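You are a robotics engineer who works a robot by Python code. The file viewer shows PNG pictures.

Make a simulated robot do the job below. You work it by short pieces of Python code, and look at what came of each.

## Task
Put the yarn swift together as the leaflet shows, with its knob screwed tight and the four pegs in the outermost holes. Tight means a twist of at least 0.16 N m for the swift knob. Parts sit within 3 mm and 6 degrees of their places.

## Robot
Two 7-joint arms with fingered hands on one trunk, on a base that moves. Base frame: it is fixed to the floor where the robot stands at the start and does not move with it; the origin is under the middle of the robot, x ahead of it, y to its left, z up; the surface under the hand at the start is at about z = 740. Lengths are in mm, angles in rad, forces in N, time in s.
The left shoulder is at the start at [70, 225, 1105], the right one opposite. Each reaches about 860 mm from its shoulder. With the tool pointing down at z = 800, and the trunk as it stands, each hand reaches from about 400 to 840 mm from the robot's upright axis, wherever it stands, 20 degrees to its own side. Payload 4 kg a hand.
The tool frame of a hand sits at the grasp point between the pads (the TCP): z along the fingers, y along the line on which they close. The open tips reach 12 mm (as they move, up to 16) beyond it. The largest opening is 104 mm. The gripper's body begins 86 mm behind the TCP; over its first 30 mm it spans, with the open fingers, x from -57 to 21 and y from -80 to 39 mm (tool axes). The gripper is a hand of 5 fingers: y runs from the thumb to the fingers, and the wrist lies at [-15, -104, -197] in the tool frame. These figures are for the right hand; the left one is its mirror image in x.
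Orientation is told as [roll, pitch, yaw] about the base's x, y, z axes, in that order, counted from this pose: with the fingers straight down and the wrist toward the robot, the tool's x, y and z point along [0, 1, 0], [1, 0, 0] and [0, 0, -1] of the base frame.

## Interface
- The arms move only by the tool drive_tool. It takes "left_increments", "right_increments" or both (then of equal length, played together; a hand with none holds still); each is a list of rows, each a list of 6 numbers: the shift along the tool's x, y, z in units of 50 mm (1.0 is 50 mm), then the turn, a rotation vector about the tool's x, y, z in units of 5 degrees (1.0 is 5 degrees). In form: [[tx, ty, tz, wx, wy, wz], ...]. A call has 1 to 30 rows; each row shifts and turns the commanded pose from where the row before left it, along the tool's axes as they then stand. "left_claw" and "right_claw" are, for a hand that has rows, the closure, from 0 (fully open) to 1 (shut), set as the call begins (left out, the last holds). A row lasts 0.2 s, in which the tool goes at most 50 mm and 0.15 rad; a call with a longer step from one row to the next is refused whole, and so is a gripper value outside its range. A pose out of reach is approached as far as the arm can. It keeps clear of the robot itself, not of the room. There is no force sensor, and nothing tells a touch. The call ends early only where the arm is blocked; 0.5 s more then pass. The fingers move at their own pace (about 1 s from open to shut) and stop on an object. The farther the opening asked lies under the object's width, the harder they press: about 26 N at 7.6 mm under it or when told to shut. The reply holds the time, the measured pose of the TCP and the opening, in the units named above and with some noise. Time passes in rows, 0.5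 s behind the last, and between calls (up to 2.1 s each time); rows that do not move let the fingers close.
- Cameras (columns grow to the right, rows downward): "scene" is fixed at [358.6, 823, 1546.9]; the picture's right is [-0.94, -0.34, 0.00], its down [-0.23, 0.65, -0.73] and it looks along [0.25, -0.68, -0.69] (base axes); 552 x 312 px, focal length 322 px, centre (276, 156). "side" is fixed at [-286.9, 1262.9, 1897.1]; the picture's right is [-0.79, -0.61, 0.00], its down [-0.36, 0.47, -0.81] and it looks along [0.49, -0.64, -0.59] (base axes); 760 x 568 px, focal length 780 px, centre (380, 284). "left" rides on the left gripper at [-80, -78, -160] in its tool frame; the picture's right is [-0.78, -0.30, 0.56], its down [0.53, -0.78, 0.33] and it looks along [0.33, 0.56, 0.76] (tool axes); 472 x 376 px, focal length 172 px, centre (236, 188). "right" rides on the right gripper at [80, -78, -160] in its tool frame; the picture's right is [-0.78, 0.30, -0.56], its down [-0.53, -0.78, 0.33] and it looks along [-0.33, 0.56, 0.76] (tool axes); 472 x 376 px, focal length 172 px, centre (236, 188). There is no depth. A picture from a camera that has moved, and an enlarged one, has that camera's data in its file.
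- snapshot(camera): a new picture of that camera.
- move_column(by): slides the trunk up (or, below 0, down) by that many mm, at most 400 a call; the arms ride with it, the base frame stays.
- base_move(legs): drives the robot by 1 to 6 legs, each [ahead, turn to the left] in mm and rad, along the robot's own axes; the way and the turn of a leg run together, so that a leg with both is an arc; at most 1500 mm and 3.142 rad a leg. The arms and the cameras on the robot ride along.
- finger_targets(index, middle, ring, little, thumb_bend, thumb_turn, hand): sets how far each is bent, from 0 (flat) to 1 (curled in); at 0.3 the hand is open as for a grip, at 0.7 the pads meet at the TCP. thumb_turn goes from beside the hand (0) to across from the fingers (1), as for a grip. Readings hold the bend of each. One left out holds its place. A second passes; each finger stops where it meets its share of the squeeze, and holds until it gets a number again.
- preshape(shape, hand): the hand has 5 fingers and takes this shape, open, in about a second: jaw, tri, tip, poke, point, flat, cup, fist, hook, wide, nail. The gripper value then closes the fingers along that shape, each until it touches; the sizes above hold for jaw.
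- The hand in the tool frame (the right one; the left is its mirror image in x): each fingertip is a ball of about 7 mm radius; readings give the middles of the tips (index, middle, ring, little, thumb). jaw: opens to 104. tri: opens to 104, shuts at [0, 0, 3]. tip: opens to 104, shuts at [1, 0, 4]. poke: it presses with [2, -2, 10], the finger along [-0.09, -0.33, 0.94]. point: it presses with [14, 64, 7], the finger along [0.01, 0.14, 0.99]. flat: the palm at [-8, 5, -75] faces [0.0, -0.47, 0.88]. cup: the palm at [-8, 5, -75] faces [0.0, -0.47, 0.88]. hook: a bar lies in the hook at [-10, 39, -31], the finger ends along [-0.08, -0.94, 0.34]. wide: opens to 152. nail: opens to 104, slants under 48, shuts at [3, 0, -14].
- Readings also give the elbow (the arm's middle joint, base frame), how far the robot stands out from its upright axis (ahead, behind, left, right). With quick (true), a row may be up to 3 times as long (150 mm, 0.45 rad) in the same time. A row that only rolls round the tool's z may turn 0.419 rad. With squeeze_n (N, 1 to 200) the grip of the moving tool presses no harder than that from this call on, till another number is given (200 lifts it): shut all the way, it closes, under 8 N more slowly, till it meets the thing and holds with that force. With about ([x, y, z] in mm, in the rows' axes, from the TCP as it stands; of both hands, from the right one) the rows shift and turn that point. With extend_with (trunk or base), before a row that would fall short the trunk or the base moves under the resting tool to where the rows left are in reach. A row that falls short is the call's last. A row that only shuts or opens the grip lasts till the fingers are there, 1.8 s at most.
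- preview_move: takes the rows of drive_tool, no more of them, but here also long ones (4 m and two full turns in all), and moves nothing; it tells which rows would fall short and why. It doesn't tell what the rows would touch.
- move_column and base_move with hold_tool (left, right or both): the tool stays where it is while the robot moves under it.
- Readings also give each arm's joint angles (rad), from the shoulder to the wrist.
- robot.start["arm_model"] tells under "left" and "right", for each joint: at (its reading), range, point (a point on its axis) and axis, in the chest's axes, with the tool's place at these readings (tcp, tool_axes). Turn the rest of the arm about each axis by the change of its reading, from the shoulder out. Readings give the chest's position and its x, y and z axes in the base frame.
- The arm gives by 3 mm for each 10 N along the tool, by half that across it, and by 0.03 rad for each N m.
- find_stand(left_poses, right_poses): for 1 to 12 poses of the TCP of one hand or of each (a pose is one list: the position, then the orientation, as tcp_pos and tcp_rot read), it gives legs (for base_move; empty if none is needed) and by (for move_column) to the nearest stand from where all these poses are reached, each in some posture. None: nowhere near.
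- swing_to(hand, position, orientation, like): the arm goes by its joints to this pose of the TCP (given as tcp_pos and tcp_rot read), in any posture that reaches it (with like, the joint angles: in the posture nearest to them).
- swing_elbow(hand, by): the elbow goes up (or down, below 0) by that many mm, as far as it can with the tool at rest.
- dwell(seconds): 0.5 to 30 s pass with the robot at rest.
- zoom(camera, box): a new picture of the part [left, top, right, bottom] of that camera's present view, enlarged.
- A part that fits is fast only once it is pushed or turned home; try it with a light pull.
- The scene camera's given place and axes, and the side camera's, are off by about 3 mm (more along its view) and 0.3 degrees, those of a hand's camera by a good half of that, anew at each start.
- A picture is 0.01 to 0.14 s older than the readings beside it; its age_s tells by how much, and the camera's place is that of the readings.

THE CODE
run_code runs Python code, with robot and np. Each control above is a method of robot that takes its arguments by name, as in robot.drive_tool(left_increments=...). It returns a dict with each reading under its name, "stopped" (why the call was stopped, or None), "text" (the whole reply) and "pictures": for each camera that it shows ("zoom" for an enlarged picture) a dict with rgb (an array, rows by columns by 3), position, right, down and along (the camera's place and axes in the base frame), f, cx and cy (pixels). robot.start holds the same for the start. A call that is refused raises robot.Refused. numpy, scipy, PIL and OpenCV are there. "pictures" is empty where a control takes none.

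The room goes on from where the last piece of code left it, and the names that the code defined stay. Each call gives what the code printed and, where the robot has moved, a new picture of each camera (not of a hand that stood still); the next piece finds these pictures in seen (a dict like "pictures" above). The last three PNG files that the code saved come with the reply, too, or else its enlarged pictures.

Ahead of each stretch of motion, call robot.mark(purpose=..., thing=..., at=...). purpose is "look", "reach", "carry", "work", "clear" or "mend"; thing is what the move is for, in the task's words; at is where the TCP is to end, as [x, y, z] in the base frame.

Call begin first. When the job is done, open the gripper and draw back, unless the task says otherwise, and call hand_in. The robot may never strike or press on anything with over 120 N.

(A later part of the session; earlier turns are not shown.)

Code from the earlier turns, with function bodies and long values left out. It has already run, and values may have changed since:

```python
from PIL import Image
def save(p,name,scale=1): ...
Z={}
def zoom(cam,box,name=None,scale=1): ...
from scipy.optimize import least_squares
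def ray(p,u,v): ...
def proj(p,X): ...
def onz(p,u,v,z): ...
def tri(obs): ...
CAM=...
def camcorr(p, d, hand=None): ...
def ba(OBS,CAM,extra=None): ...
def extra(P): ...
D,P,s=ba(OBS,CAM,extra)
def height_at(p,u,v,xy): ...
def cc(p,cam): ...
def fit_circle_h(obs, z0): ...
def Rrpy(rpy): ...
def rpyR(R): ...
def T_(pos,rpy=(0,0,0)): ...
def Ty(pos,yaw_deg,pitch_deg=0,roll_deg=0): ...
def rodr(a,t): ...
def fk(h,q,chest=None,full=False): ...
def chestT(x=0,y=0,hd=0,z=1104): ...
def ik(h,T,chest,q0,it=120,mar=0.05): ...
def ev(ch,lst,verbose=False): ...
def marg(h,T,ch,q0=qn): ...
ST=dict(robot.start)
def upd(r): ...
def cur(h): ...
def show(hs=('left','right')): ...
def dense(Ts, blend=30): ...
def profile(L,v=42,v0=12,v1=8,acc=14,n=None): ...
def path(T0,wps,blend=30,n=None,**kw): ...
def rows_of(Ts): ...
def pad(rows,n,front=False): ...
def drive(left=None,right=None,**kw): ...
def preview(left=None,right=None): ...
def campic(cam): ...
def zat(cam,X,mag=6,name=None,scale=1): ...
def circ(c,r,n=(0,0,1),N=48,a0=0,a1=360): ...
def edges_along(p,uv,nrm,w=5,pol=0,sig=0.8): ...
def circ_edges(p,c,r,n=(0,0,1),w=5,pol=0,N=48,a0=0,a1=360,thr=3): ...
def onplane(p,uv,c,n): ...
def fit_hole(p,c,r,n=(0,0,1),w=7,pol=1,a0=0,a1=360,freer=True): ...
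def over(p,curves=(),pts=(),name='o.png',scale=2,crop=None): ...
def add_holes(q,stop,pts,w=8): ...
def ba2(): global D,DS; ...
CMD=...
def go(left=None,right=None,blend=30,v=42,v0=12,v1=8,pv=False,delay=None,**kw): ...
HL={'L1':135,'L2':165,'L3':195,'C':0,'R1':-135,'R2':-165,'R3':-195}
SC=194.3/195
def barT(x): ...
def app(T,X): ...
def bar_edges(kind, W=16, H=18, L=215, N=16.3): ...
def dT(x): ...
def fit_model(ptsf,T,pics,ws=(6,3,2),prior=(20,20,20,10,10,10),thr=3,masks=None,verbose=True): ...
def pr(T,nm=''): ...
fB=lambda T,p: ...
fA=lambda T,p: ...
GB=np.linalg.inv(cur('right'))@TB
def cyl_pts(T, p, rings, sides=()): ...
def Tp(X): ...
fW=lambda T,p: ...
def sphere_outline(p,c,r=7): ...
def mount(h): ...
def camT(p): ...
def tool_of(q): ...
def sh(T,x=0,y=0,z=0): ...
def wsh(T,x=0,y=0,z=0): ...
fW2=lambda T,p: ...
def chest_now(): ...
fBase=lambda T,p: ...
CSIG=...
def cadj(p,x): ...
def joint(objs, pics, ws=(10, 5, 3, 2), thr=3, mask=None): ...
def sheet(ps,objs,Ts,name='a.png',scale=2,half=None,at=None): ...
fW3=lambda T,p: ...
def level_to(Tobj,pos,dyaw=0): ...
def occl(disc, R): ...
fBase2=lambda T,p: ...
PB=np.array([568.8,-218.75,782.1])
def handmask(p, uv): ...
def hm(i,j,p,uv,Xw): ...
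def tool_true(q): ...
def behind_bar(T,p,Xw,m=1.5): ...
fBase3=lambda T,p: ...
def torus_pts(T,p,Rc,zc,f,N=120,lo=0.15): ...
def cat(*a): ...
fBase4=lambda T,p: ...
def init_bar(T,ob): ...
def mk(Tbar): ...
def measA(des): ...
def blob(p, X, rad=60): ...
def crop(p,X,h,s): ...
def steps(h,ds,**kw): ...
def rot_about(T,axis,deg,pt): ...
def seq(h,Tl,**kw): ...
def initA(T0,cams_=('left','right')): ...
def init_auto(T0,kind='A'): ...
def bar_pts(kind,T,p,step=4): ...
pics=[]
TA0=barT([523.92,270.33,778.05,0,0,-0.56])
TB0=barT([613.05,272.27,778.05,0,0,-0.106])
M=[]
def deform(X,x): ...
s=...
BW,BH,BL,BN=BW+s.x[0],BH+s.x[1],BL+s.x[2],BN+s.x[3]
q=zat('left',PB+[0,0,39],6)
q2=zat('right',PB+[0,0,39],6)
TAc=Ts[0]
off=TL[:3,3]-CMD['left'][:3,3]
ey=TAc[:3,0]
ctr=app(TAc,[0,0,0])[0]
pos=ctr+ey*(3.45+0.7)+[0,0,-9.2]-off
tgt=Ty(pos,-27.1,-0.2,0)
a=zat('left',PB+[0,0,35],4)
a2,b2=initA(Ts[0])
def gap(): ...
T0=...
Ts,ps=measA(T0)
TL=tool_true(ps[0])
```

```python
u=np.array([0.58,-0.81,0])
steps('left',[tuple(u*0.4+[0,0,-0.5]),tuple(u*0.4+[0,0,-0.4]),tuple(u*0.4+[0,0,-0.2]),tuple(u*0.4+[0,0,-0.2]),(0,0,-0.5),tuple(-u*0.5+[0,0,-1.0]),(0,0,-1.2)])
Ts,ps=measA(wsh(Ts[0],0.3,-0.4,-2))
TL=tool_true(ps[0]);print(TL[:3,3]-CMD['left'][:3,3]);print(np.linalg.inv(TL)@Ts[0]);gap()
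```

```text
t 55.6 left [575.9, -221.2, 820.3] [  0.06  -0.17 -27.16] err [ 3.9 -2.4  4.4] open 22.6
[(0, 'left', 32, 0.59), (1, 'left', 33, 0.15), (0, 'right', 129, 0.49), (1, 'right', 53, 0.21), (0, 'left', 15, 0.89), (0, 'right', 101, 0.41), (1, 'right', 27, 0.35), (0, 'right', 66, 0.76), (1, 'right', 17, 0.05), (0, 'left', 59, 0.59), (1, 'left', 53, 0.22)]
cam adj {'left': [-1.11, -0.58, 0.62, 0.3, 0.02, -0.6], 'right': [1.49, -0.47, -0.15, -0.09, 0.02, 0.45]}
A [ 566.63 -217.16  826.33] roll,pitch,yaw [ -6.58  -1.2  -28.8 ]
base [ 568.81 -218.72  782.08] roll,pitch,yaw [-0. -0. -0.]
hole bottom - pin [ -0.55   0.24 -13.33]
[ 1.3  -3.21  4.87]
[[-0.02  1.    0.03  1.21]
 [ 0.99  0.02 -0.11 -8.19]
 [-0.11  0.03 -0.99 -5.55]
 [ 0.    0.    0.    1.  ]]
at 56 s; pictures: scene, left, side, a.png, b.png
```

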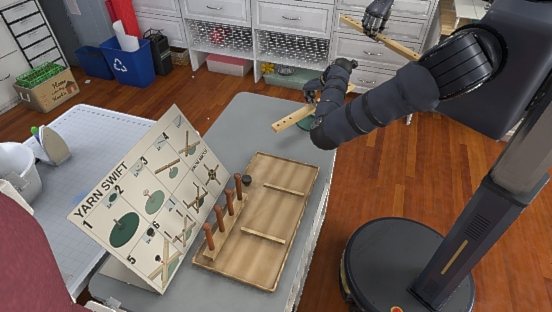

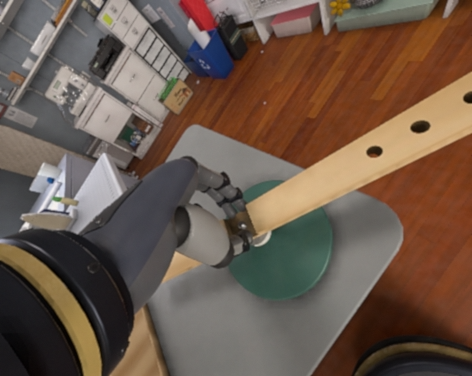

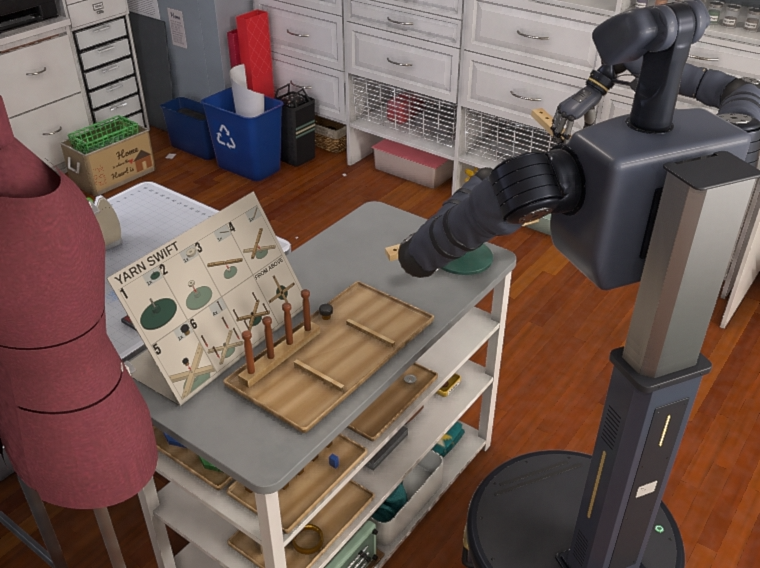

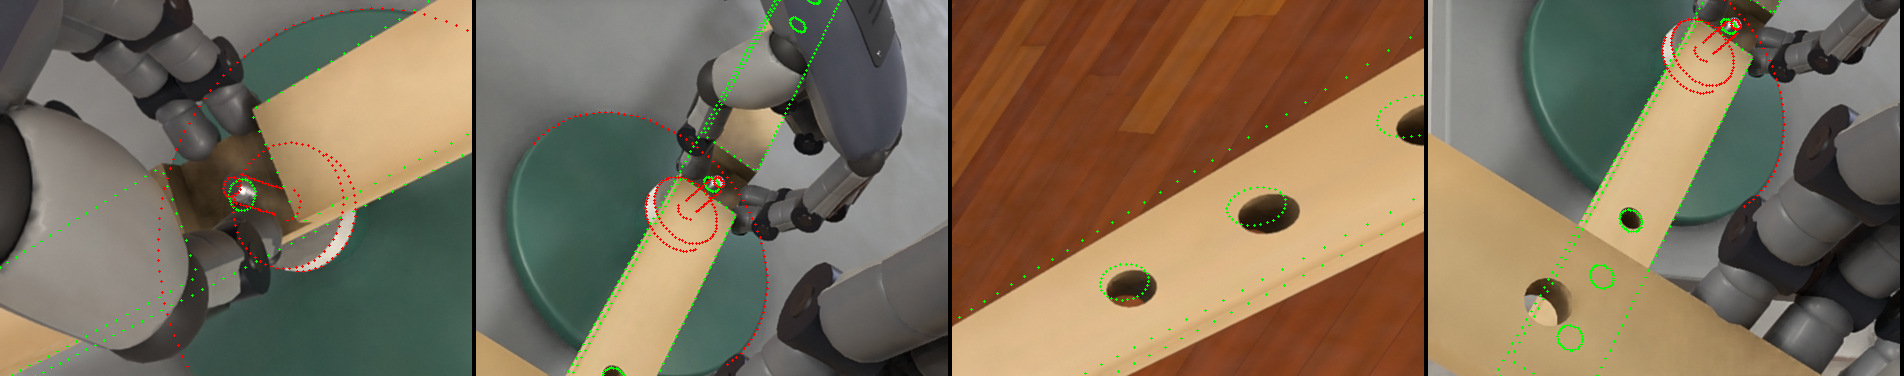

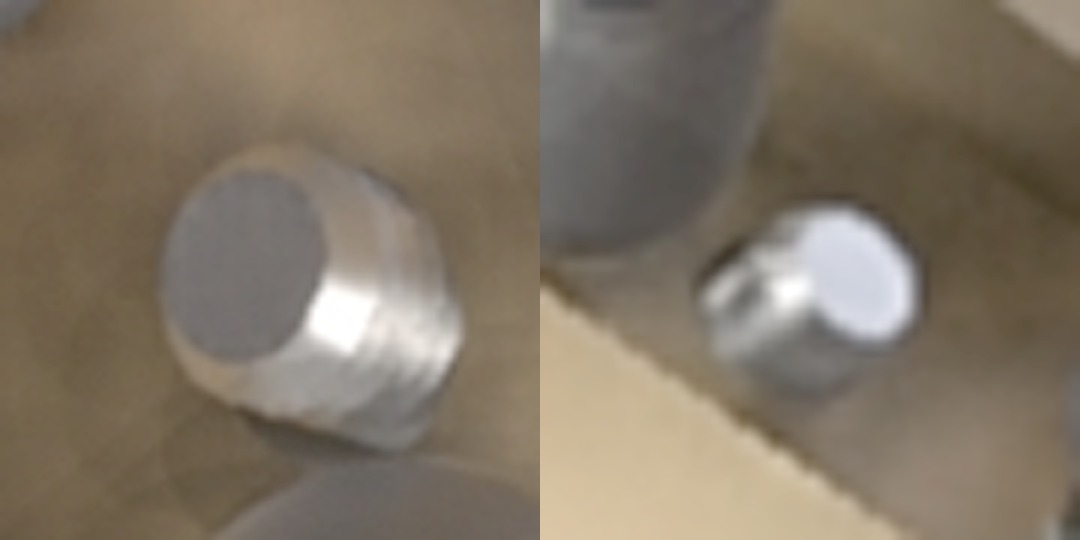

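```python
steps('left',[(0,0,2.0),(0,0,1.8)])
r=drive(left=[[0]*6],left_claw=0.47)
show(['left']);print(ST['left_fingertips'])
a=zat('left',PB+[0,0,25],4);a2,b2=initA(wsh(Ts[0],z=-10))
Image.fromarray(np.hstack([p['rgb'] for p in(a,a2,b2)])).save('a.png')
```

```text
t 56.1 left [575.9, -220.9, 820.5] [  0.06  -0.06 -27.16] err [ 3.9 -2.1  0.8] open 22.5
t 57.6 stopped None
left [573.3, -218.0, 818.3] [  0.11  -0.06 -27.16] open 55.1 q [0.663, 0.353, -1.04, 1.637, 0.176, -1.374, 1.07]
[[-7.5, 33.7, 4.6], [8.1, 35.0, 3.8], [25.5, -6.8, -55.8], [37.4, -8.3, -61.4], [0.9, -35.7, 3.3]]
at 58 s; pictures: scene, left, side, a.png
```

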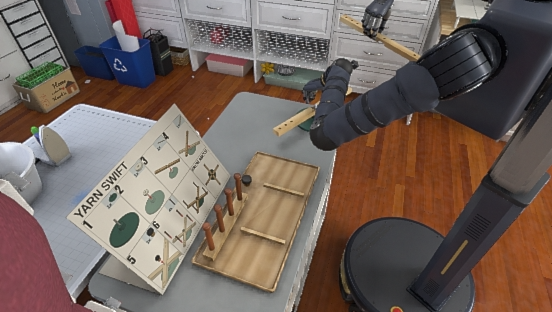

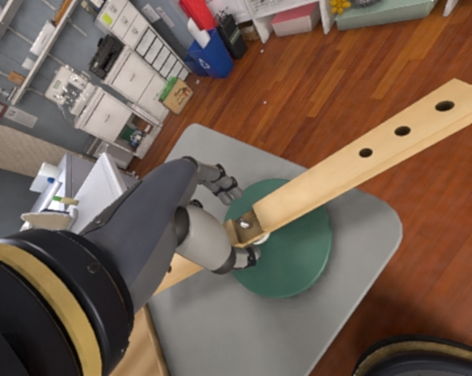

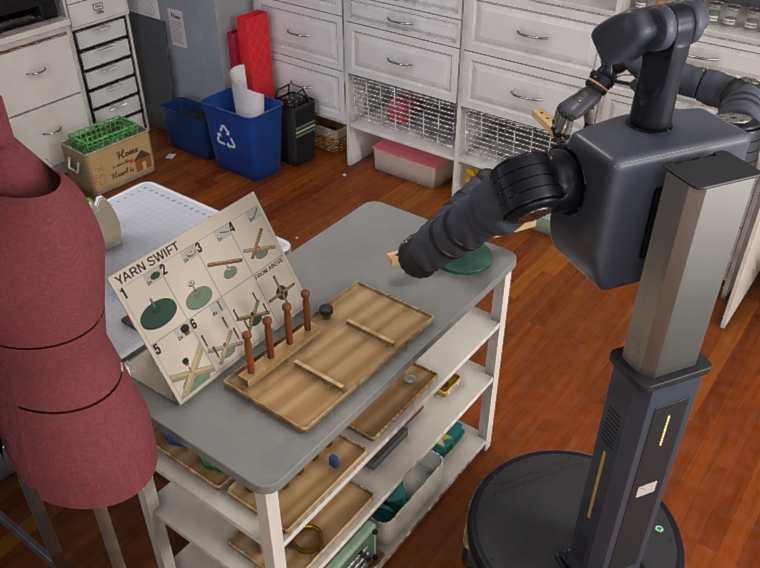

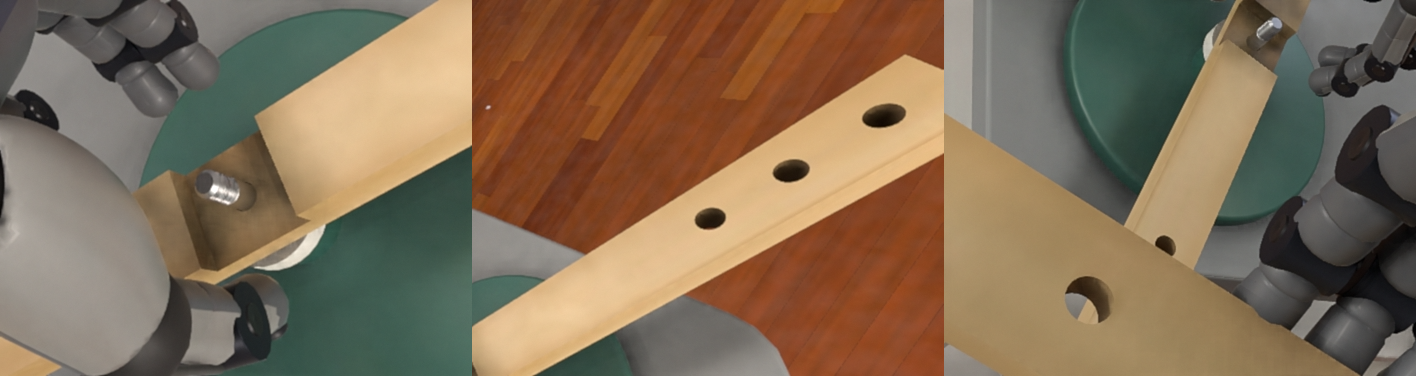

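```python
T0=init_bar(barT([568.8,-218.7,809.1,0,0,-27.5]),[(a,'C',-9,(241,196)),(a2,'R1',0,(238,218)),(a2,'R2',0,(319,170)),(a2,'R3',0,(412,115)),(b2,'R1',0,(221,245))])
Ts,ps=measA(T0);TAs=Ts[0]
# upper arm in the right hand
r1=zat('right',app(cur('right')@GB,[0,0,0])[0],4);r2=zat('right',app(cur('right')@GB,[0,150,0])[0],3);r3=zat('right',app(cur('right')@GB,[0,-140,0])[0],5)
TR=tool_of(r1)
CSIG['right']=[.001]*3+[.0001]*3
T2,p2=joint([(fB,TR@GB,[3,3,3,3,3,3])],[r1,r2,r3],ws=(14,8,4,2),mask=hm);CSIG['right']=[1.5,1.5,1.5,.2,.2,.2]
GB2=np.linalg.inv(TR)@T2[0];print(GB2);pr(T2[0],'B')
sheet(p2,[(fB,)],T2,name='b.png',scale=1)
```

```text
[0.63 0.78 1.95 0.66 0.03 0.9 ] 2.7104339449615793
[(0, 'left', 71, 0.25), (1, 'left', 56, 0.33), (0, 'right', 157, 0.19), (1, 'right', 71, 0.28), (0, 'left', 162, 0.18), (0, 'right', 101, 0.1), (1, 'right', 42, 0.31), (0, 'right', 84, 0.18), (1, 'right', 41, 0.34), (0, 'left', 135, 0.24), (1, 'left', 73, 0.19)]
cam adj {'left': [-1.22, -1.02, -0.27, 0.01, -0.12, 0.14], 'right': [-0.48, 1.23, -1.3, 0.14, 0.17, -0.02]}
A [ 568.98 -218.69  809.32] roll,pitch,yaw [  0.15   0.1  -26.66]
base [ 568.88 -218.75  782.18] roll,pitch,yaw [ 0. -0. -0.]
hole bottom - pin [  0.08   0.11 -30.56]
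[(0, 'right', 36, 0.31), (0, 'right', 15, 0.75), (0, 'right', 10, 0.37)]
cam adj {'right': [0.0, 0.0, -0.0, 0.0, -0.0, -0.0]}
[[-0.08  1.    0.05 39.21]
 [ 1.    0.08  0.04 -3.06]
 [ 0.04  0.05 -1.   -3.92]
 [ 0.    0.    0.    1.  ]]
B [ 377.69 -437.24 1028.7 ] roll,pitch,yaw [ 2.07 -2.98 58.69]
at 58 s; pictures: a.png, b.png
```

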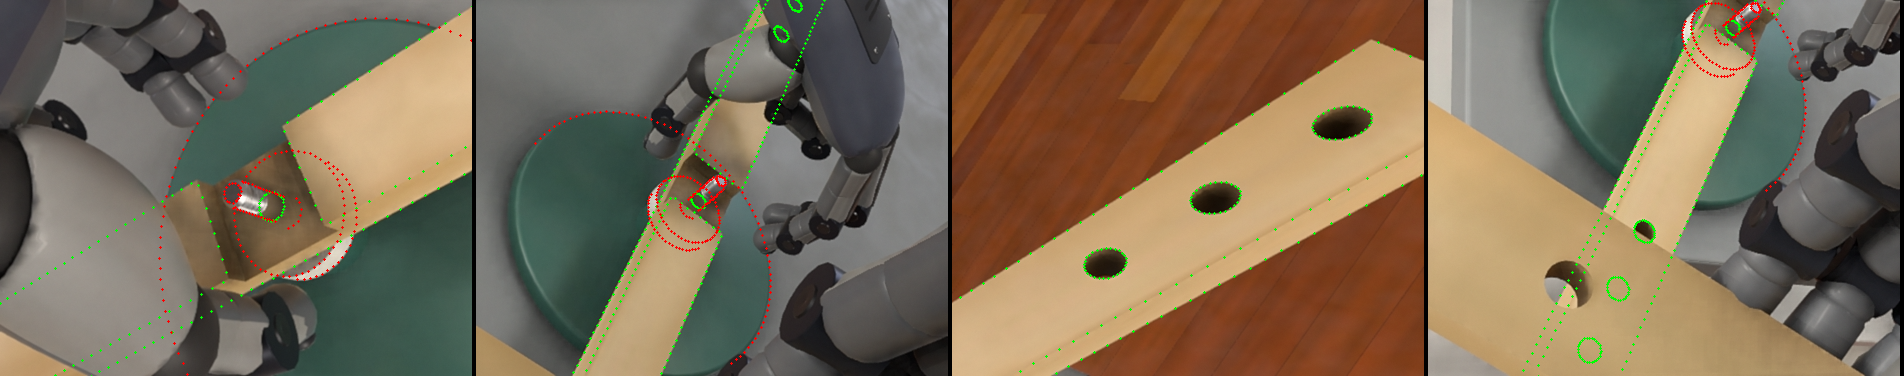

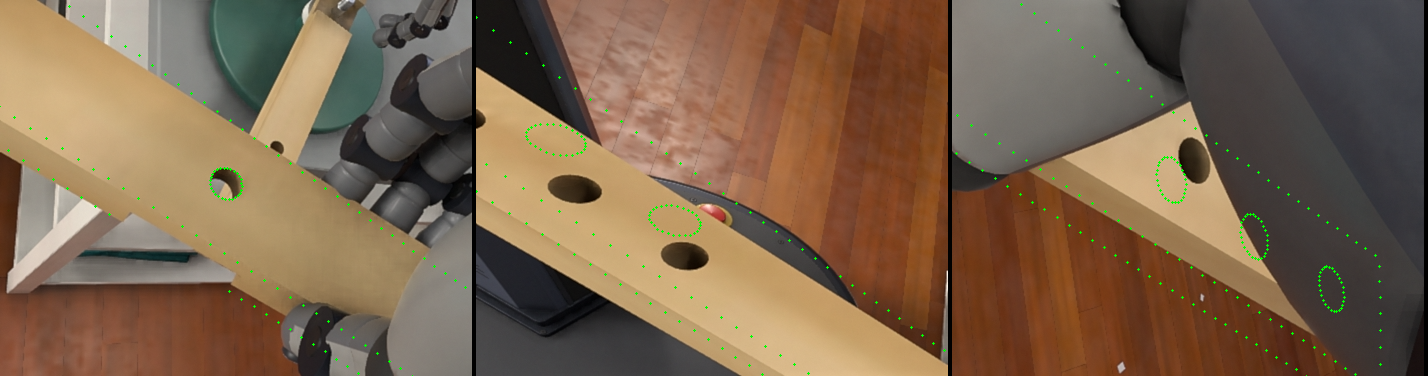

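```python
T0=init_bar(TR@GB,[(r1,'C',0,(226,184)),(r2,'L1',0,(208,256)),(r2,'L2',0,(99,189)),(r3,'R1',0,(242,161))])
CSIG['right']=[.001]*3+[.0001]*3
T2,p2=joint([(fB,T0,[3,3,3,3,3,3])],[r1,r2,r3],ws=(10,6,4,2),mask=hm);CSIG['right']=[1.5,1.5,1.5,.2,.2,.2]
GB=np.linalg.inv(TR)@T2[0];print(GB);pr(T2[0],'B')
sheet(p2,[(fB,)],T2,name='b.png',scale=1)
yawA=-26.66
desB=barT([*PB[:2],846,0,0,yawA+90]);tgtR=desB@np.linalg.inv(GB);print(tgtR[:3,3],np.degrees(rpyR(tgtR[:3,:3])))
LW=[wsh(CMD['left'],z=65),Ty([592,-20,900],-48)]
RW=[wsh(tgtR,-20,-30,75),tgtR]
go(left=LW,right=RW,blend={'left':32,'right':40},v=36,delay={'right':5},pv=True)
```

```text
[ 0.03  1.07 -2.9  -4.36  0.    1.03] 1.4488892778916513
[(0, 'right', 73, 0.2), (0, 'right', 133, 0.23), (0, 'right', 46, 0.01)]
cam adj {'right': [-0.0, -0.0, -0.0, -0.0, 0.0, 0.0]}
[[-0.06  0.99  0.12 38.41]
 [ 1.    0.06  0.01 -1.41]
 [ 0.    0.12 -0.99 -0.59]
 [ 0.    0.    0.    1.  ]]
B [ 379.16 -436.13 1025.36] roll,pitch,yaw [ 0.08 -6.9  59.97]
[ 604.36 -232.42  840.94] [ 6.7  -0.45 66.79]
18 rows: every row is in reach
left fingertips at the last pose, as now bent (base frame): [[610.0, -51.0, 896.0], [623.0, -41.0, 896.0], [607.0, 1.0, 956.0], [615.0, 10.0, 962.0], [569.0, 6.0, 897.0]]
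right fingertips at the last pose, as now bent (base frame): [[604.0, -212.0, 839.0], [621.0, -219.0, 837.0], [636.0, -227.0, 839.0], [649.0, -236.0, 849.0], [595.0, -252.0, 839.0]]
at 58 s; pictures: scene, side, b.png
```

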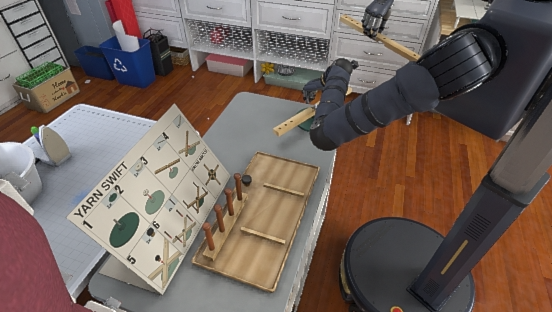

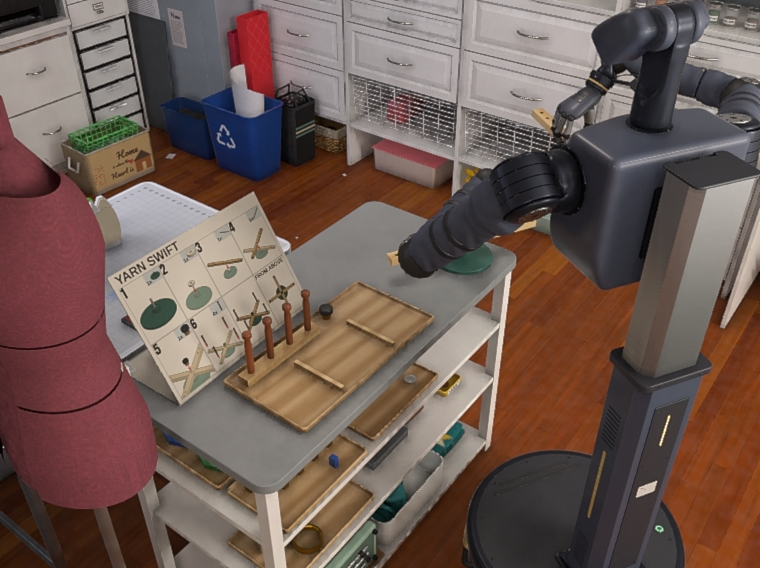

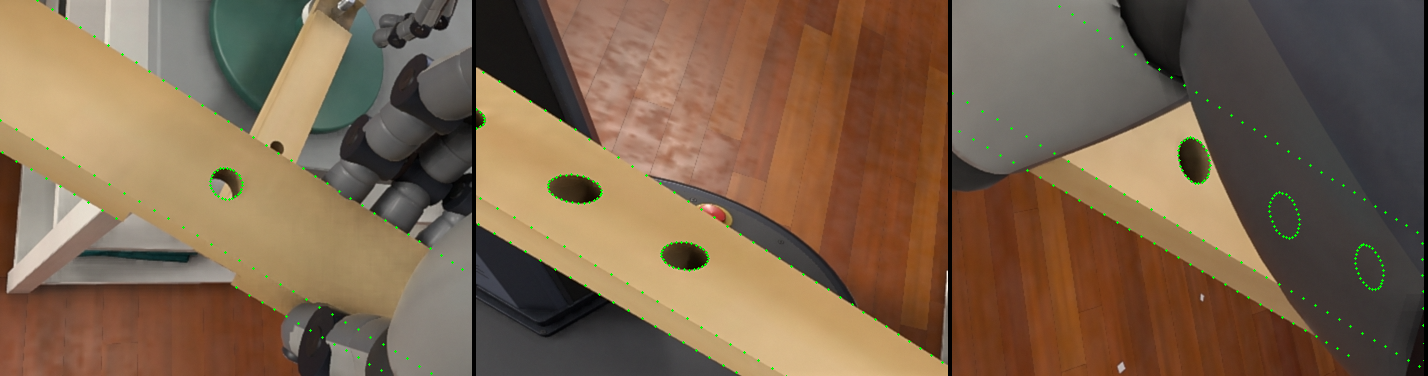

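```python
robot.mark(purpose='carry',thing='upper arm of the swift',at=[604,-232,806])
go(left=LW,right=RW,blend={'left':32,'right':40},v=36,v1=6,delay={'right':5})
def measB(des,TA_=None,name='a.png',pA=[.3,.3,.3,.3,.3,1.5],ws=(12,7,4,2)):
    TA_=TAs if TA_ is None else TA_
    pics=[zat('right',PB+[0,0,40],4),zat('left',PB+[0,0,40],6),zat('right',app(des,[0,150,0])[0],3),zat('left',app(des,[0,165,0])[0],5),
          zat('right',app(TA_,[0,165,0])[0],5),zat('right',app(TA_,[0,-165,0])[0],3),zat('left',app(TA_,[0,-165,0])[0],6),zat('left',app(des,[0,-165,0])[0],6),zat('left',app(TA_,[0,150,0])[0],4)]
    def m(i,j,p,uv,Xw):
        ok=hm(i,j,p,uv,Xw)
        if i>=1: ok&=~behind_bar(des,p,Xw)
        if i==2: ok&=~behind_bar(TA_,p,Xw)
        return ok
    objs=[(fB,des,[3,3,3,3,3,3]),(fA,TA_,pA),(fBase4,Tp(PB),[.3,.3,.3,.01,.01,.01])]
    Ts,ps=joint(objs,pics,ws=ws,mask=m);pr(Ts[0],'B');pr(Ts[1],'A');pr(Ts[2],'base')
    print('hole bottom - pin top',app(Ts[0],[0,0,-9])[0]-Ts[2][:3,3]-[0,0,39.7])
    TRt=tool_true(ps[0]);print('true-cmd',TRt[:3,3]-CMD['right'][:3,3]);G=np.linalg.inv(TRt)@Ts[0];print('in hand',G[:3,3],np.degrees([G[1,1],G[2,1],G[2,0]]))
    sheet(ps[:4],objs,Ts,scale=1,name=name);return Ts,ps
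Ts,ps=measB(desB)
```

```text
t 61.6 left [593.7, -20.4, 900.4] [  0.06  -0.11 -47.96] err [ 1.7 -0.4  0.4] open 55.2 q [ 0.54  1.1  -0.84  2.13  0.73 -1.05  0.65]
t 61.6 right [603.7, -232.6, 841.9] [ 6.53 -0.57 66.52] err [-0.7 -0.2  1. ] open 21.2 q [ 1.2  -0.09 -1.42  0.45  1.94 -1.2  -1.32]
[(0, 'right', 82, 0.1), (1, 'right', 62, 0.18), (2, 'right', 8, 0.12), (0, 'left', 78, 0.15), (1, 'left', 52, 0.08), (2, 'left', 32, 0.16), (0, 'right', 151, 0.06), (0, 'left', 8, 0.25), (1, 'right', 189, 0.13), (1, 'right', 67, 0.13), (1, 'left', 165, 0.19), (0, 'left', 101, 0.23), (1, 'left', 190, 0.05), (2, 'left', 3, 0.16)]
cam adj {'left': [-0.86, -1.28, 0.46, -0.08, 0.04, -0.01], 'right': [-1.66, 0.24, -0.1, -0.09, -0.08, -0.04]}
B [ 565.92 -215.88  845.75] roll,pitch,yaw [-0.24 -0.71 62.7 ]
A [ 569.07 -218.68  809.37] roll,pitch,yaw [  0.1    0.03 -26.8 ]
base [ 568.84 -218.74  782.04] roll,pitch,yaw [ 0.  0. -0.]
hole bottom - pin top [-2.8   2.84 15.01]
true-cmd [-3.04  2.61  0.17]
in hand [38.3  -1.34 -0.33] [ 3.74  7.2  -0.06]
at 62 s; pictures: scene, right, left, side, a.png
```

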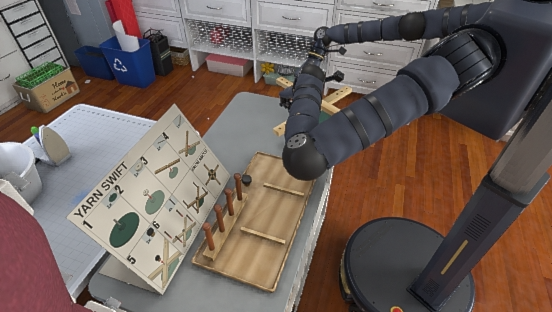

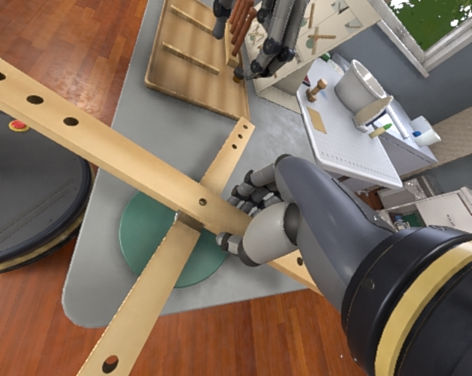

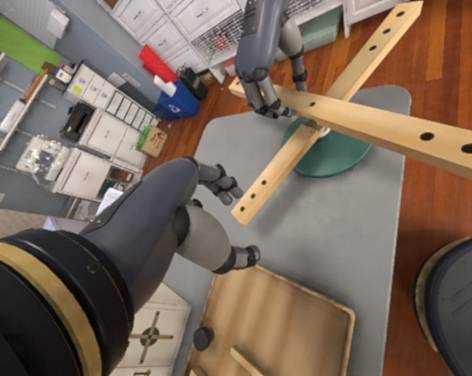

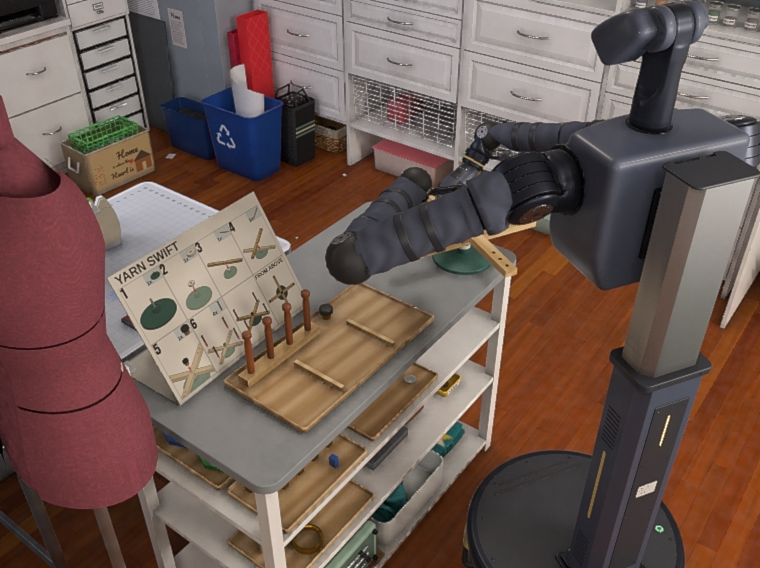

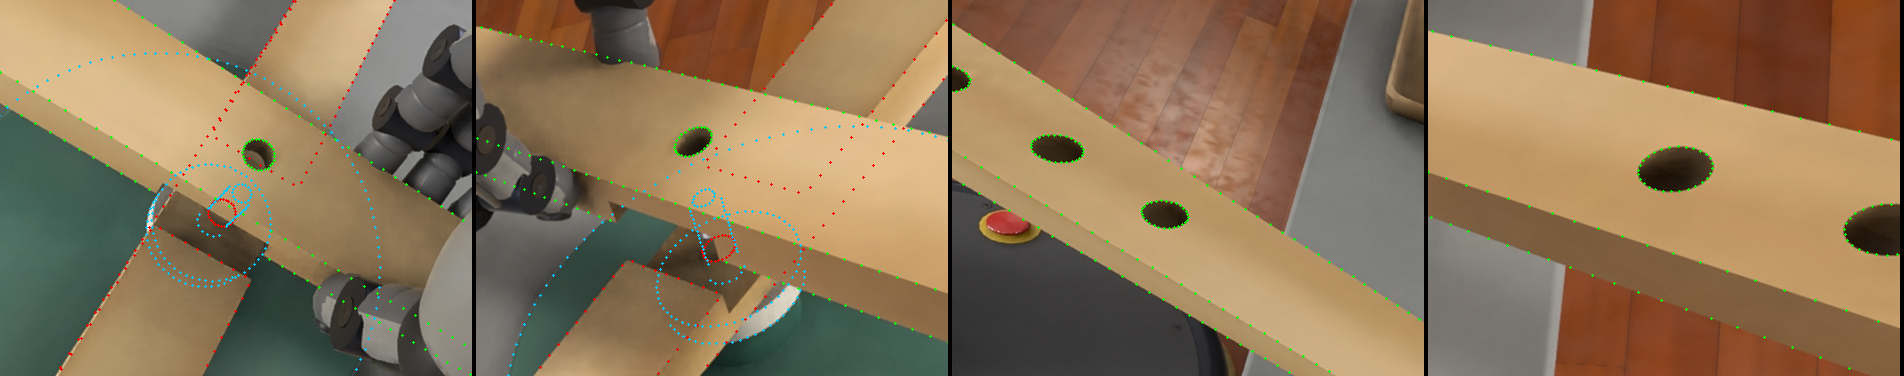

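```python
TAs=Ts[1];PC=np.array([568.88,-218.72])
desB=barT([*PC,833,0,0,-26.8+90]);tgt=desB@np.linalg.inv(Ts[0])@CMD['right']
go(right=[wsh(tgt,z=5),tgt,wsh(tgt,z=-26)],pv=True)
go(right=[wsh(tgt,z=6),tgt],v=6,v0=5,v1=3,blend=5)
Ts,ps=measB(desB)
```

```text
3 rows: right hand would fall short: row 1, 2, 3 (row 1: the arm is stretched; short by 4.0 mm and 0.0 rad; the last pose is in reach with the trunk moved by -50.0 mm; with extend_with the robot looks for a place from which the rows are in reach)
right fingertips at the last pose, as now bent (base frame): [[607.0, -214.0, 800.0], [624.0, -222.0, 798.0], [639.0, -229.0, 800.0], [653.0, -238.0, 809.0], [598.0, -254.0, 800.0]]
t 62.8 right [603.8, -232.0, 830.6] [ 7.45 -0.4  67.09] err [-3.6  2.9  2.9] open 21.2 q [ 1.2  -0.22 -1.38  0.18  1.93 -1.26 -1.46]
[(0, 'right', 79, 0.03), (1, 'right', 76, 0.25), (2, 'right', 9, 0.27), (0, 'left', 110, 0.06), (1, 'left', 53, 0.23), (2, 'left', 23, 0.23), (0, 'right', 153, 0.01), (0, 'left', 104, 0.06), (1, 'right', 199, 0.23), (1, 'right', 78, 0.27), (1, 'left', 164, 0.24), (0, 'left', 103, 0.21), (1, 'left', 190, 0.22), (2, 'left', 3, 0.25)]
cam adj {'left': [-0.91, -1.28, 0.25, -0.16, 0.03, -0.02], 'right': [-0.98, 0.21, 0.59, 0.12, 0.07, -0.05]}
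B [ 565.87 -218.03  835.21] roll,pitch,yaw [ 0.08  0.19 63.28]
A [ 569.11 -218.61  809.43] roll,pitch,yaw [  0.03  -0.05 -26.8 ]
base [ 568.87 -218.78  781.99] roll,pitch,yaw [ 0. -0. -0.]
hole bottom - pin top [-3.04  0.75  4.52]
true-cmd [-6.19  3.42  2.21]
in hand [38.17 -1.39 -0.43] [ 3.73  7.21 -0.07]
at 63 s; pictures: scene, right, side, a.png
```

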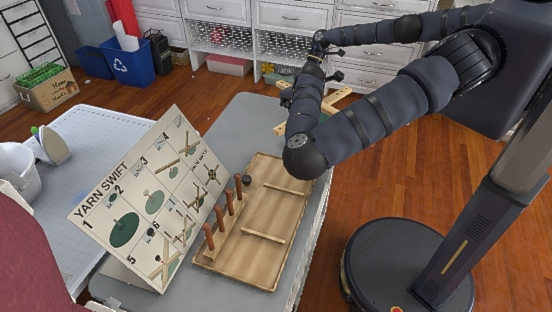

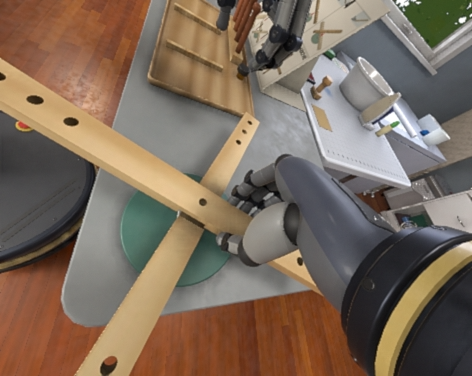

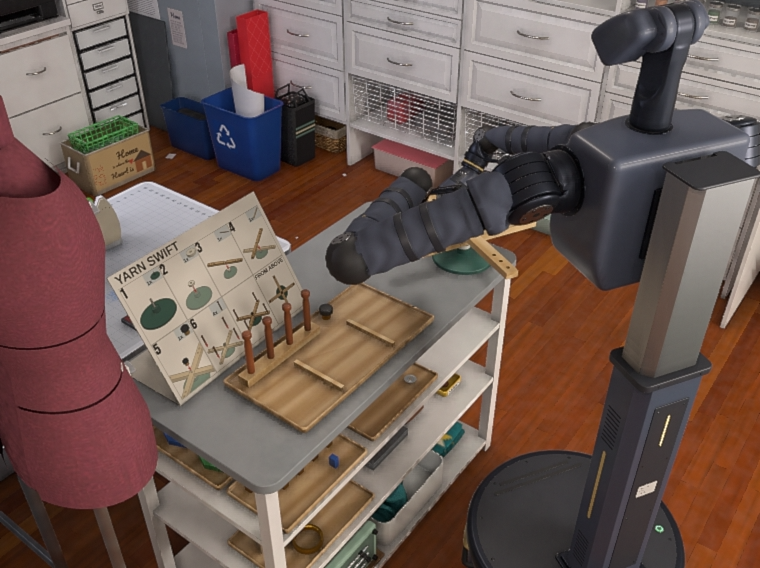

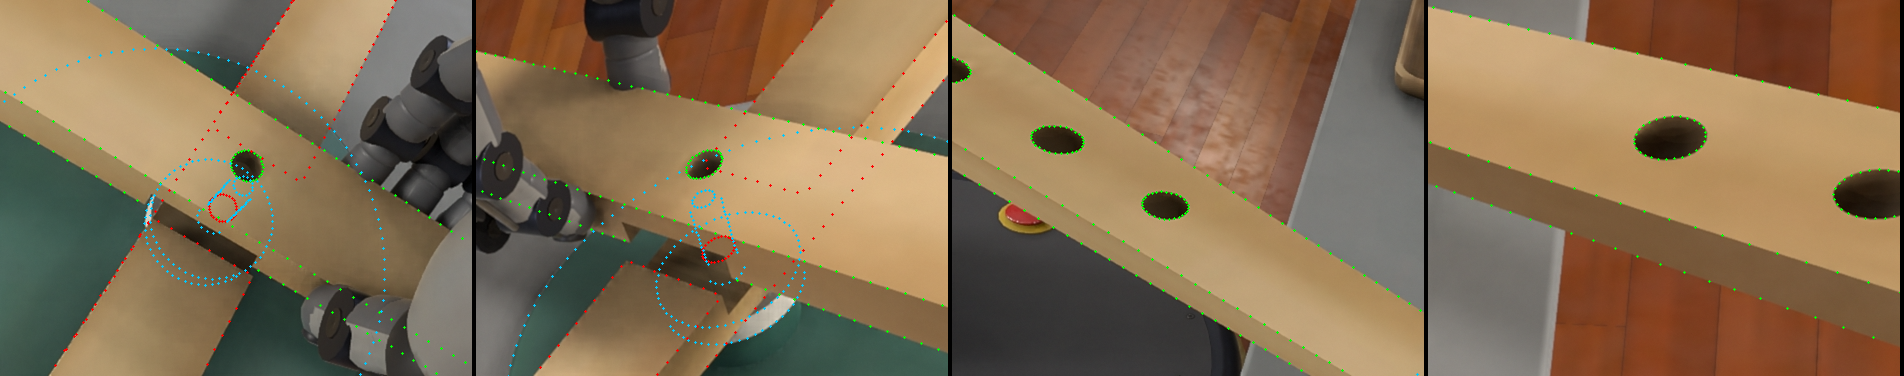

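```python
r=upd(robot.move_column(by=-110,hold_tool='both'));show();print(ST['chest position'],ST['left_elbow'],ST['right_elbow'])
CMD['right']=cur('right');CMD['left']=cur('left')
Ts,ps=measB(Ts[0],ws=(16,9,5,3,2))
```

```text
t 63.2 stopped None
left [593.6, -20.5, 900.4] [  0.06  -0.11 -47.96] open 55.2 q [0.541, 1.103, -0.836, 2.136, 0.731, -1.051, 0.653]
right [603.8, -232.2, 830.6] [ 7.45 -0.4  67.09] open 21.2 q [1.204, -0.216, -1.377, 0.18, 1.934, -1.264, -1.461]
[60.5, 9.7, 1232.7] [459.7, 369.9, 1100.8] [309.6, -290.6, 1122.5]
[(0, 'right', 79, 0.01), (1, 'right', 76, 0.23), (2, 'right', 9, 0.24), (0, 'left', 109, 0.04), (1, 'left', 51, 0.01), (2, 'left', 26, 0.18), (0, 'right', 149, 0.01), (0, 'left', 104, 0.01), (1, 'right', 199, 0.22), (1, 'right', 78, 0.34), (1, 'left', 165, 0.24), (0, 'left', 97, 0.24), (1, 'left', 191, 0.02), (2, 'left', 3, 0.03)]
cam adj {'left': [-0.88, -1.09, 0.34, -0.13, 0.03, -0.01], 'right': [-0.89, 0.53, 0.71, 0.09, 0.06, -0.05]}
B [ 565.91 -218.03  835.16] roll,pitch,yaw [ 0.05  0.18 63.28]
A [ 569.07 -218.65  809.42] roll,pitch,yaw [  0.01  -0.01 -26.8 ]
base [ 568.88 -218.76  782.01] roll,pitch,yaw [0. 0. 0.]
hole bottom - pin top [-2.99  0.74  4.46]
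true-cmd [-2.55  0.67 -0.69]
in hand [38.17 -1.35 -0.36] [ 3.72  7.19 -0.1 ]
at 63 s; pictures: scene, side, a.png
```

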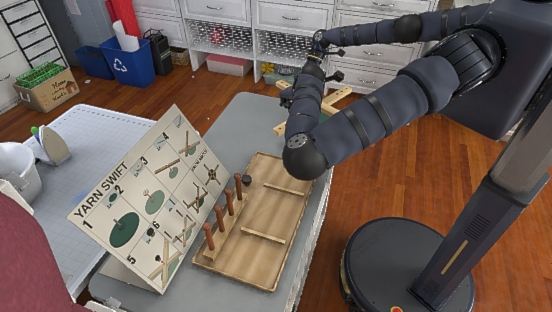

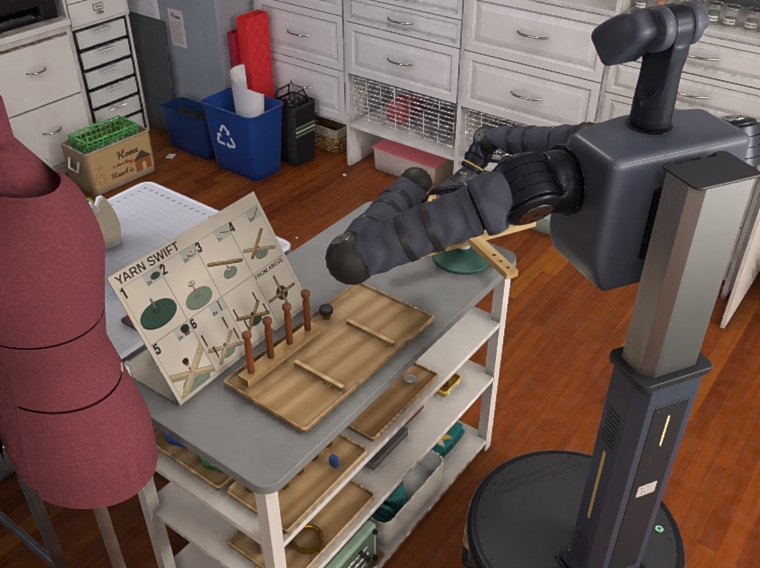

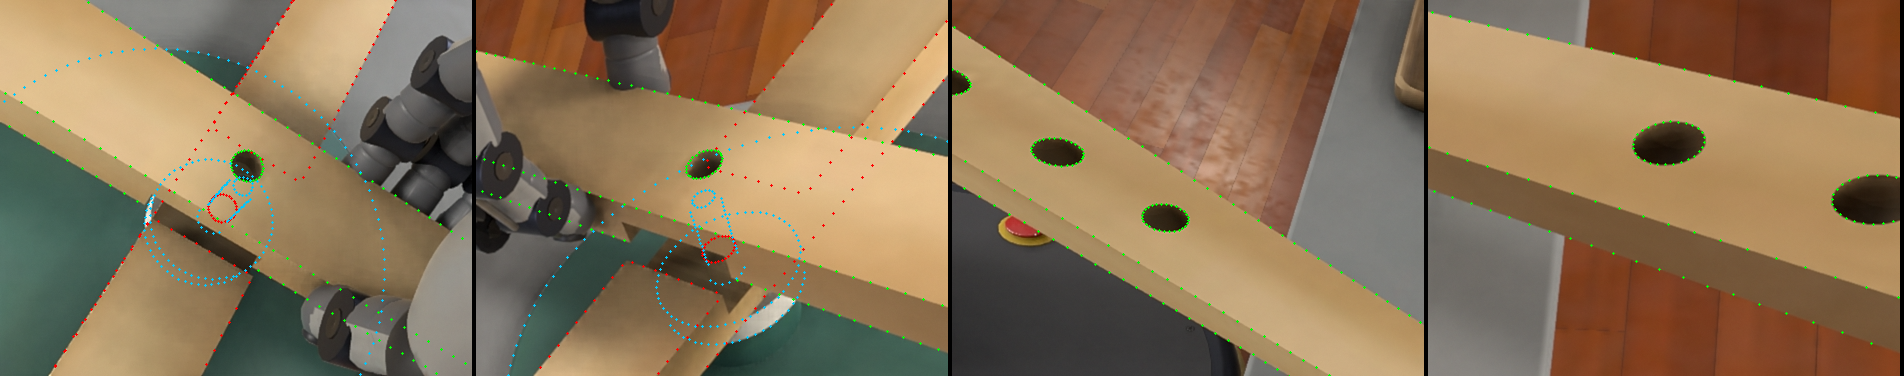

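```python
print(r['text'])
```

```text
t: 63.2
left_tcp_pos: [593.6, -20.5, 900.4]
left_tcp_rot: [0.001, -0.002, -0.837]
left_opening: 55.2
left_shape: tri
left_bend: [0.49, 0.49, 0.95, 0.96, 0.48, 1.0]
left_fingertips: [[-7.5, 33.7, 4.6], [8.1, 35.0, 3.8], [24.8, -7.4, -55.0], [37.4, -8.3, -61.4], [0.9, -35.7, 3.3]]
left_joint angles: [0.541, 1.103, -0.836, 2.136, 0.731, -1.051, 0.653]
left_elbow: [459.7, 369.9, 1100.8]
right_tcp_pos: [603.8, -232.2, 830.6]
right_tcp_rot: [0.13, -0.007, 1.171]
right_opening: 21.2
right_shape: jaw
right_bend: [0.61, 0.62, 0.63, 0.67, 0.59, 1.0]
right_fingertips: [[7.6, 18.4, 3.4], [-11.2, 17.8, 3.4], [-28.0, 16.7, -0.4], [-42.0, 14.4, -11.3], [0.9, -22.0, 2.9]]
right_joint angles: [1.204, -0.216, -1.377, 0.18, 1.934, -1.264, -1.461]
right_elbow: [309.6, -290.6, 1122.5]
right hand out of reach, approached as far as the arm can: row 1
trunk travel left (down, up): [-729.0, 211.0]
robot x, y, heading: [61.0, 5.7, -0.53]
stands out: [693.0, 270.0, 591.0, 308.0]
chest position: [60.5, 9.7, 1232.7]
chest axes: [[0.8631, -0.505, -0.0003], [0.505, 0.8631, 0.0], [0.0003, -0.0002, 1.0]]
at 63 s; pictures: none, as the robot has not moved
```

```python
robot.mark(purpose='mend',thing='upper arm of the swift',at=[604,-232,848])
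go(right=[wsh(CMD['right'],z=18)],v=10,v0=6,v1=4)
r=upd(robot.move_column(by=-110,hold_tool='both'));show();print(ST['chest position'],ST['left_elbow'],ST['right_elbow'])
print([l for l in r['text'].split('\n') if 'reach' in l or 'short' in l])
CMD['right']=cur('right');CMD['left']=cur('left')
Ts,ps=measB(wsh(Ts[0],2,-1.5,16),ws=(20,12,7,4,2))
```

```text
t 64.2 right [603.9, -231.3, 849.5] [ 7.45 -0.29 67.04] err [0.1 0.9 0.9] open 21.1 q [ 1.23 -0.11 -1.45  0.4   1.98 -1.23 -1.34]
t 66.6 stopped None
left [593.3, -20.5, 900.5] [  0.06  -0.11 -47.96] open 55.2 q [0.763, 1.14, -0.728, 2.234, 0.997, -1.292, 0.63]
right [604.1, -233.0, 849.1] [ 7.45 -0.34 67.15] open 21.1 q [1.386, 0.04, -1.445, 0.744, 1.991, -1.283, -1.072]
[59.4, 10.0, 1122.4] [482.5, 362.7, 1026.4] [292.7, -379.3, 1064.0]
[]
[(0, 'right', 82, 0.01), (1, 'right', 76, 0.23), (2, 'right', 8, 0.33), (0, 'left', 105, 0.04), (1, 'left', 52, 0.23), (2, 'left', 38, 0.22), (0, 'right', 148, 0.0), (0, 'left', 87, 0.03), (1, 'right', 199, 0.23), (1, 'right', 85, 0.39), (1, 'left', 163, 0.24), (0, 'left', 113, 0.25), (1, 'left', 191, 0.23), (2, 'left', 3, 0.26)]
cam adj {'left': [-0.75, -1.33, 0.36, -0.1, 0.02, -0.0], 'right': [-2.45, 1.05, -0.57, -0.01, -0.02, -0.02]}
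B [ 565.78 -218.18  854.24] roll,pitch,yaw [ 0.18  0.38 63.74]
A [ 569.14 -218.71  809.33] roll,pitch,yaw [  0.03   0.01 -26.8 ]
base [ 568.88 -218.73  782.12] roll,pitch,yaw [ 0.  0. -0.]
hole bottom - pin top [-3.17  0.55 23.42]
true-cmd [-2.88  1.59 -0.31]
in hand [38.18 -1.63 -0.55] [3.27 7.01 0.14]
at 67 s; pictures: scene, right, side, a.png
```

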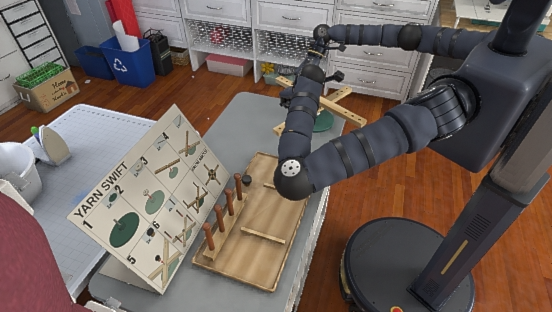

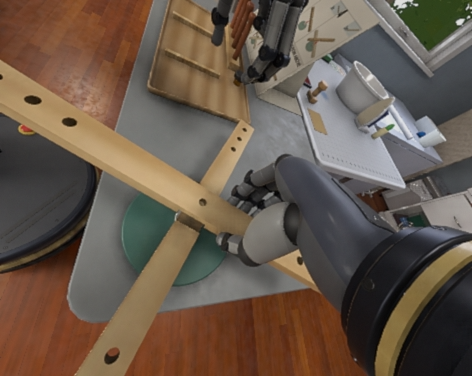

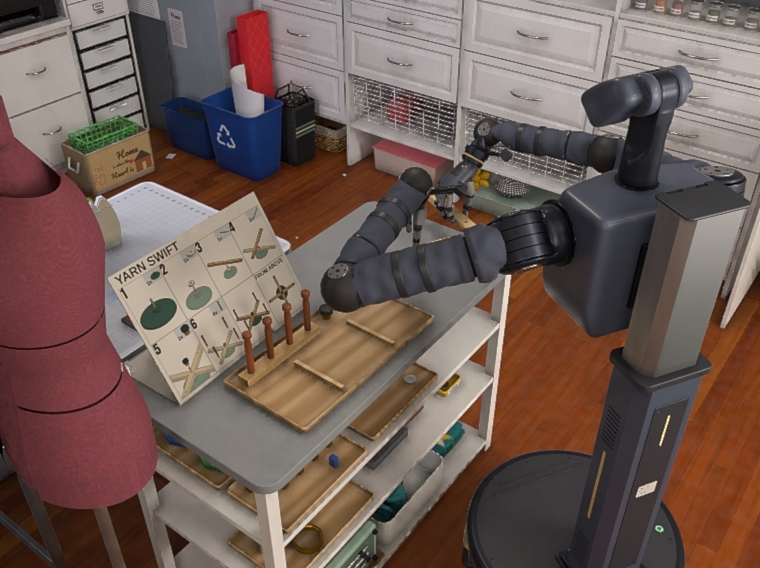

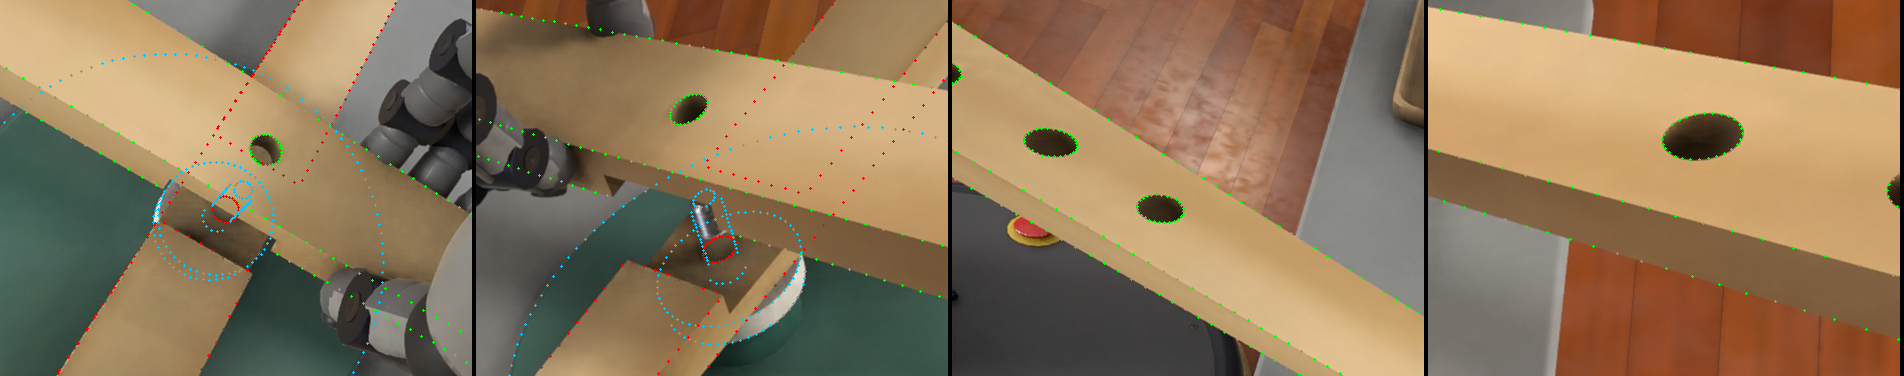

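```python
robot.mark(purpose='carry',thing='upper arm of the swift',at=[607,-233,805])
PC=np.array([568.92,-218.72])
desB=barT([*PC,833,0,0,63.2]);tgt=desB@np.linalg.inv(Ts[0])@CMD['right']
pvr=robot.preview_move(right_increments=rows_of(path(CMD['right'],[wsh(tgt,z=8),tgt,wsh(tgt,z=-27)])))['text'];print(pvr)
if 'every row is in reach' in pvr:
    go(right=[wsh(tgt,z=10),tgt],v=8,v0=5,v1=3,blend=8)
    Ts,ps=measB(desB)
```

```text
every row is in reach
right fingertips at the last pose, as now bent (base frame): [[607.0, -214.0, 798.0], [623.0, -221.0, 796.0], [639.0, -229.0, 798.0], [651.0, -239.0, 809.0], [597.0, -253.0, 798.0]]
t 67.6 right [606.4, -232.5, 828.5] [ 7.1  -0.52 66.58] err [-0.7  1.4  0.4] open 21.1 q [ 1.35  0.02 -1.44  0.7   1.98 -1.26 -1.11]
[(0, 'right', 83, 0.01), (1, 'right', 76, 0.0), (2, 'right', 9, 0.25), (0, 'left', 108, 0.01), (1, 'left', 54, 0.0), (2, 'left', 25, 0.22), (0, 'right', 146, 0.01), (0, 'left', 115, 0.24), (1, 'right', 199, 0.0), (1, 'right', 71, 0.24), (1, 'left', 164, 0.23), (0, 'left', 98, 0.25), (1, 'left', 191, 0.24), (2, 'left', 3, 0.04)]
cam adj {'left': [-1.06, -1.21, 0.35, -0.12, 0.02, 0.04], 'right': [-1.88, 1.02, -0.06, -0.11, 0.12, -0.09]}
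B [ 569.27 -218.36  833.07] roll,pitch,yaw [-0.03  0.06 63.31]
A [ 569.1  -218.68  809.43] roll,pitch,yaw [  0.06   0.   -26.76]
base [ 568.88 -218.75  782.03] roll,pitch,yaw [0. 0. 0.]
hole bottom - pin top [0.38 0.4  2.34]
true-cmd [-2.54  1.97 -0.14]
in hand [38.14 -1.56 -0.4 ] [3.24 6.97 0.05]
at 68 s; pictures: scene, right, side, a.png
```

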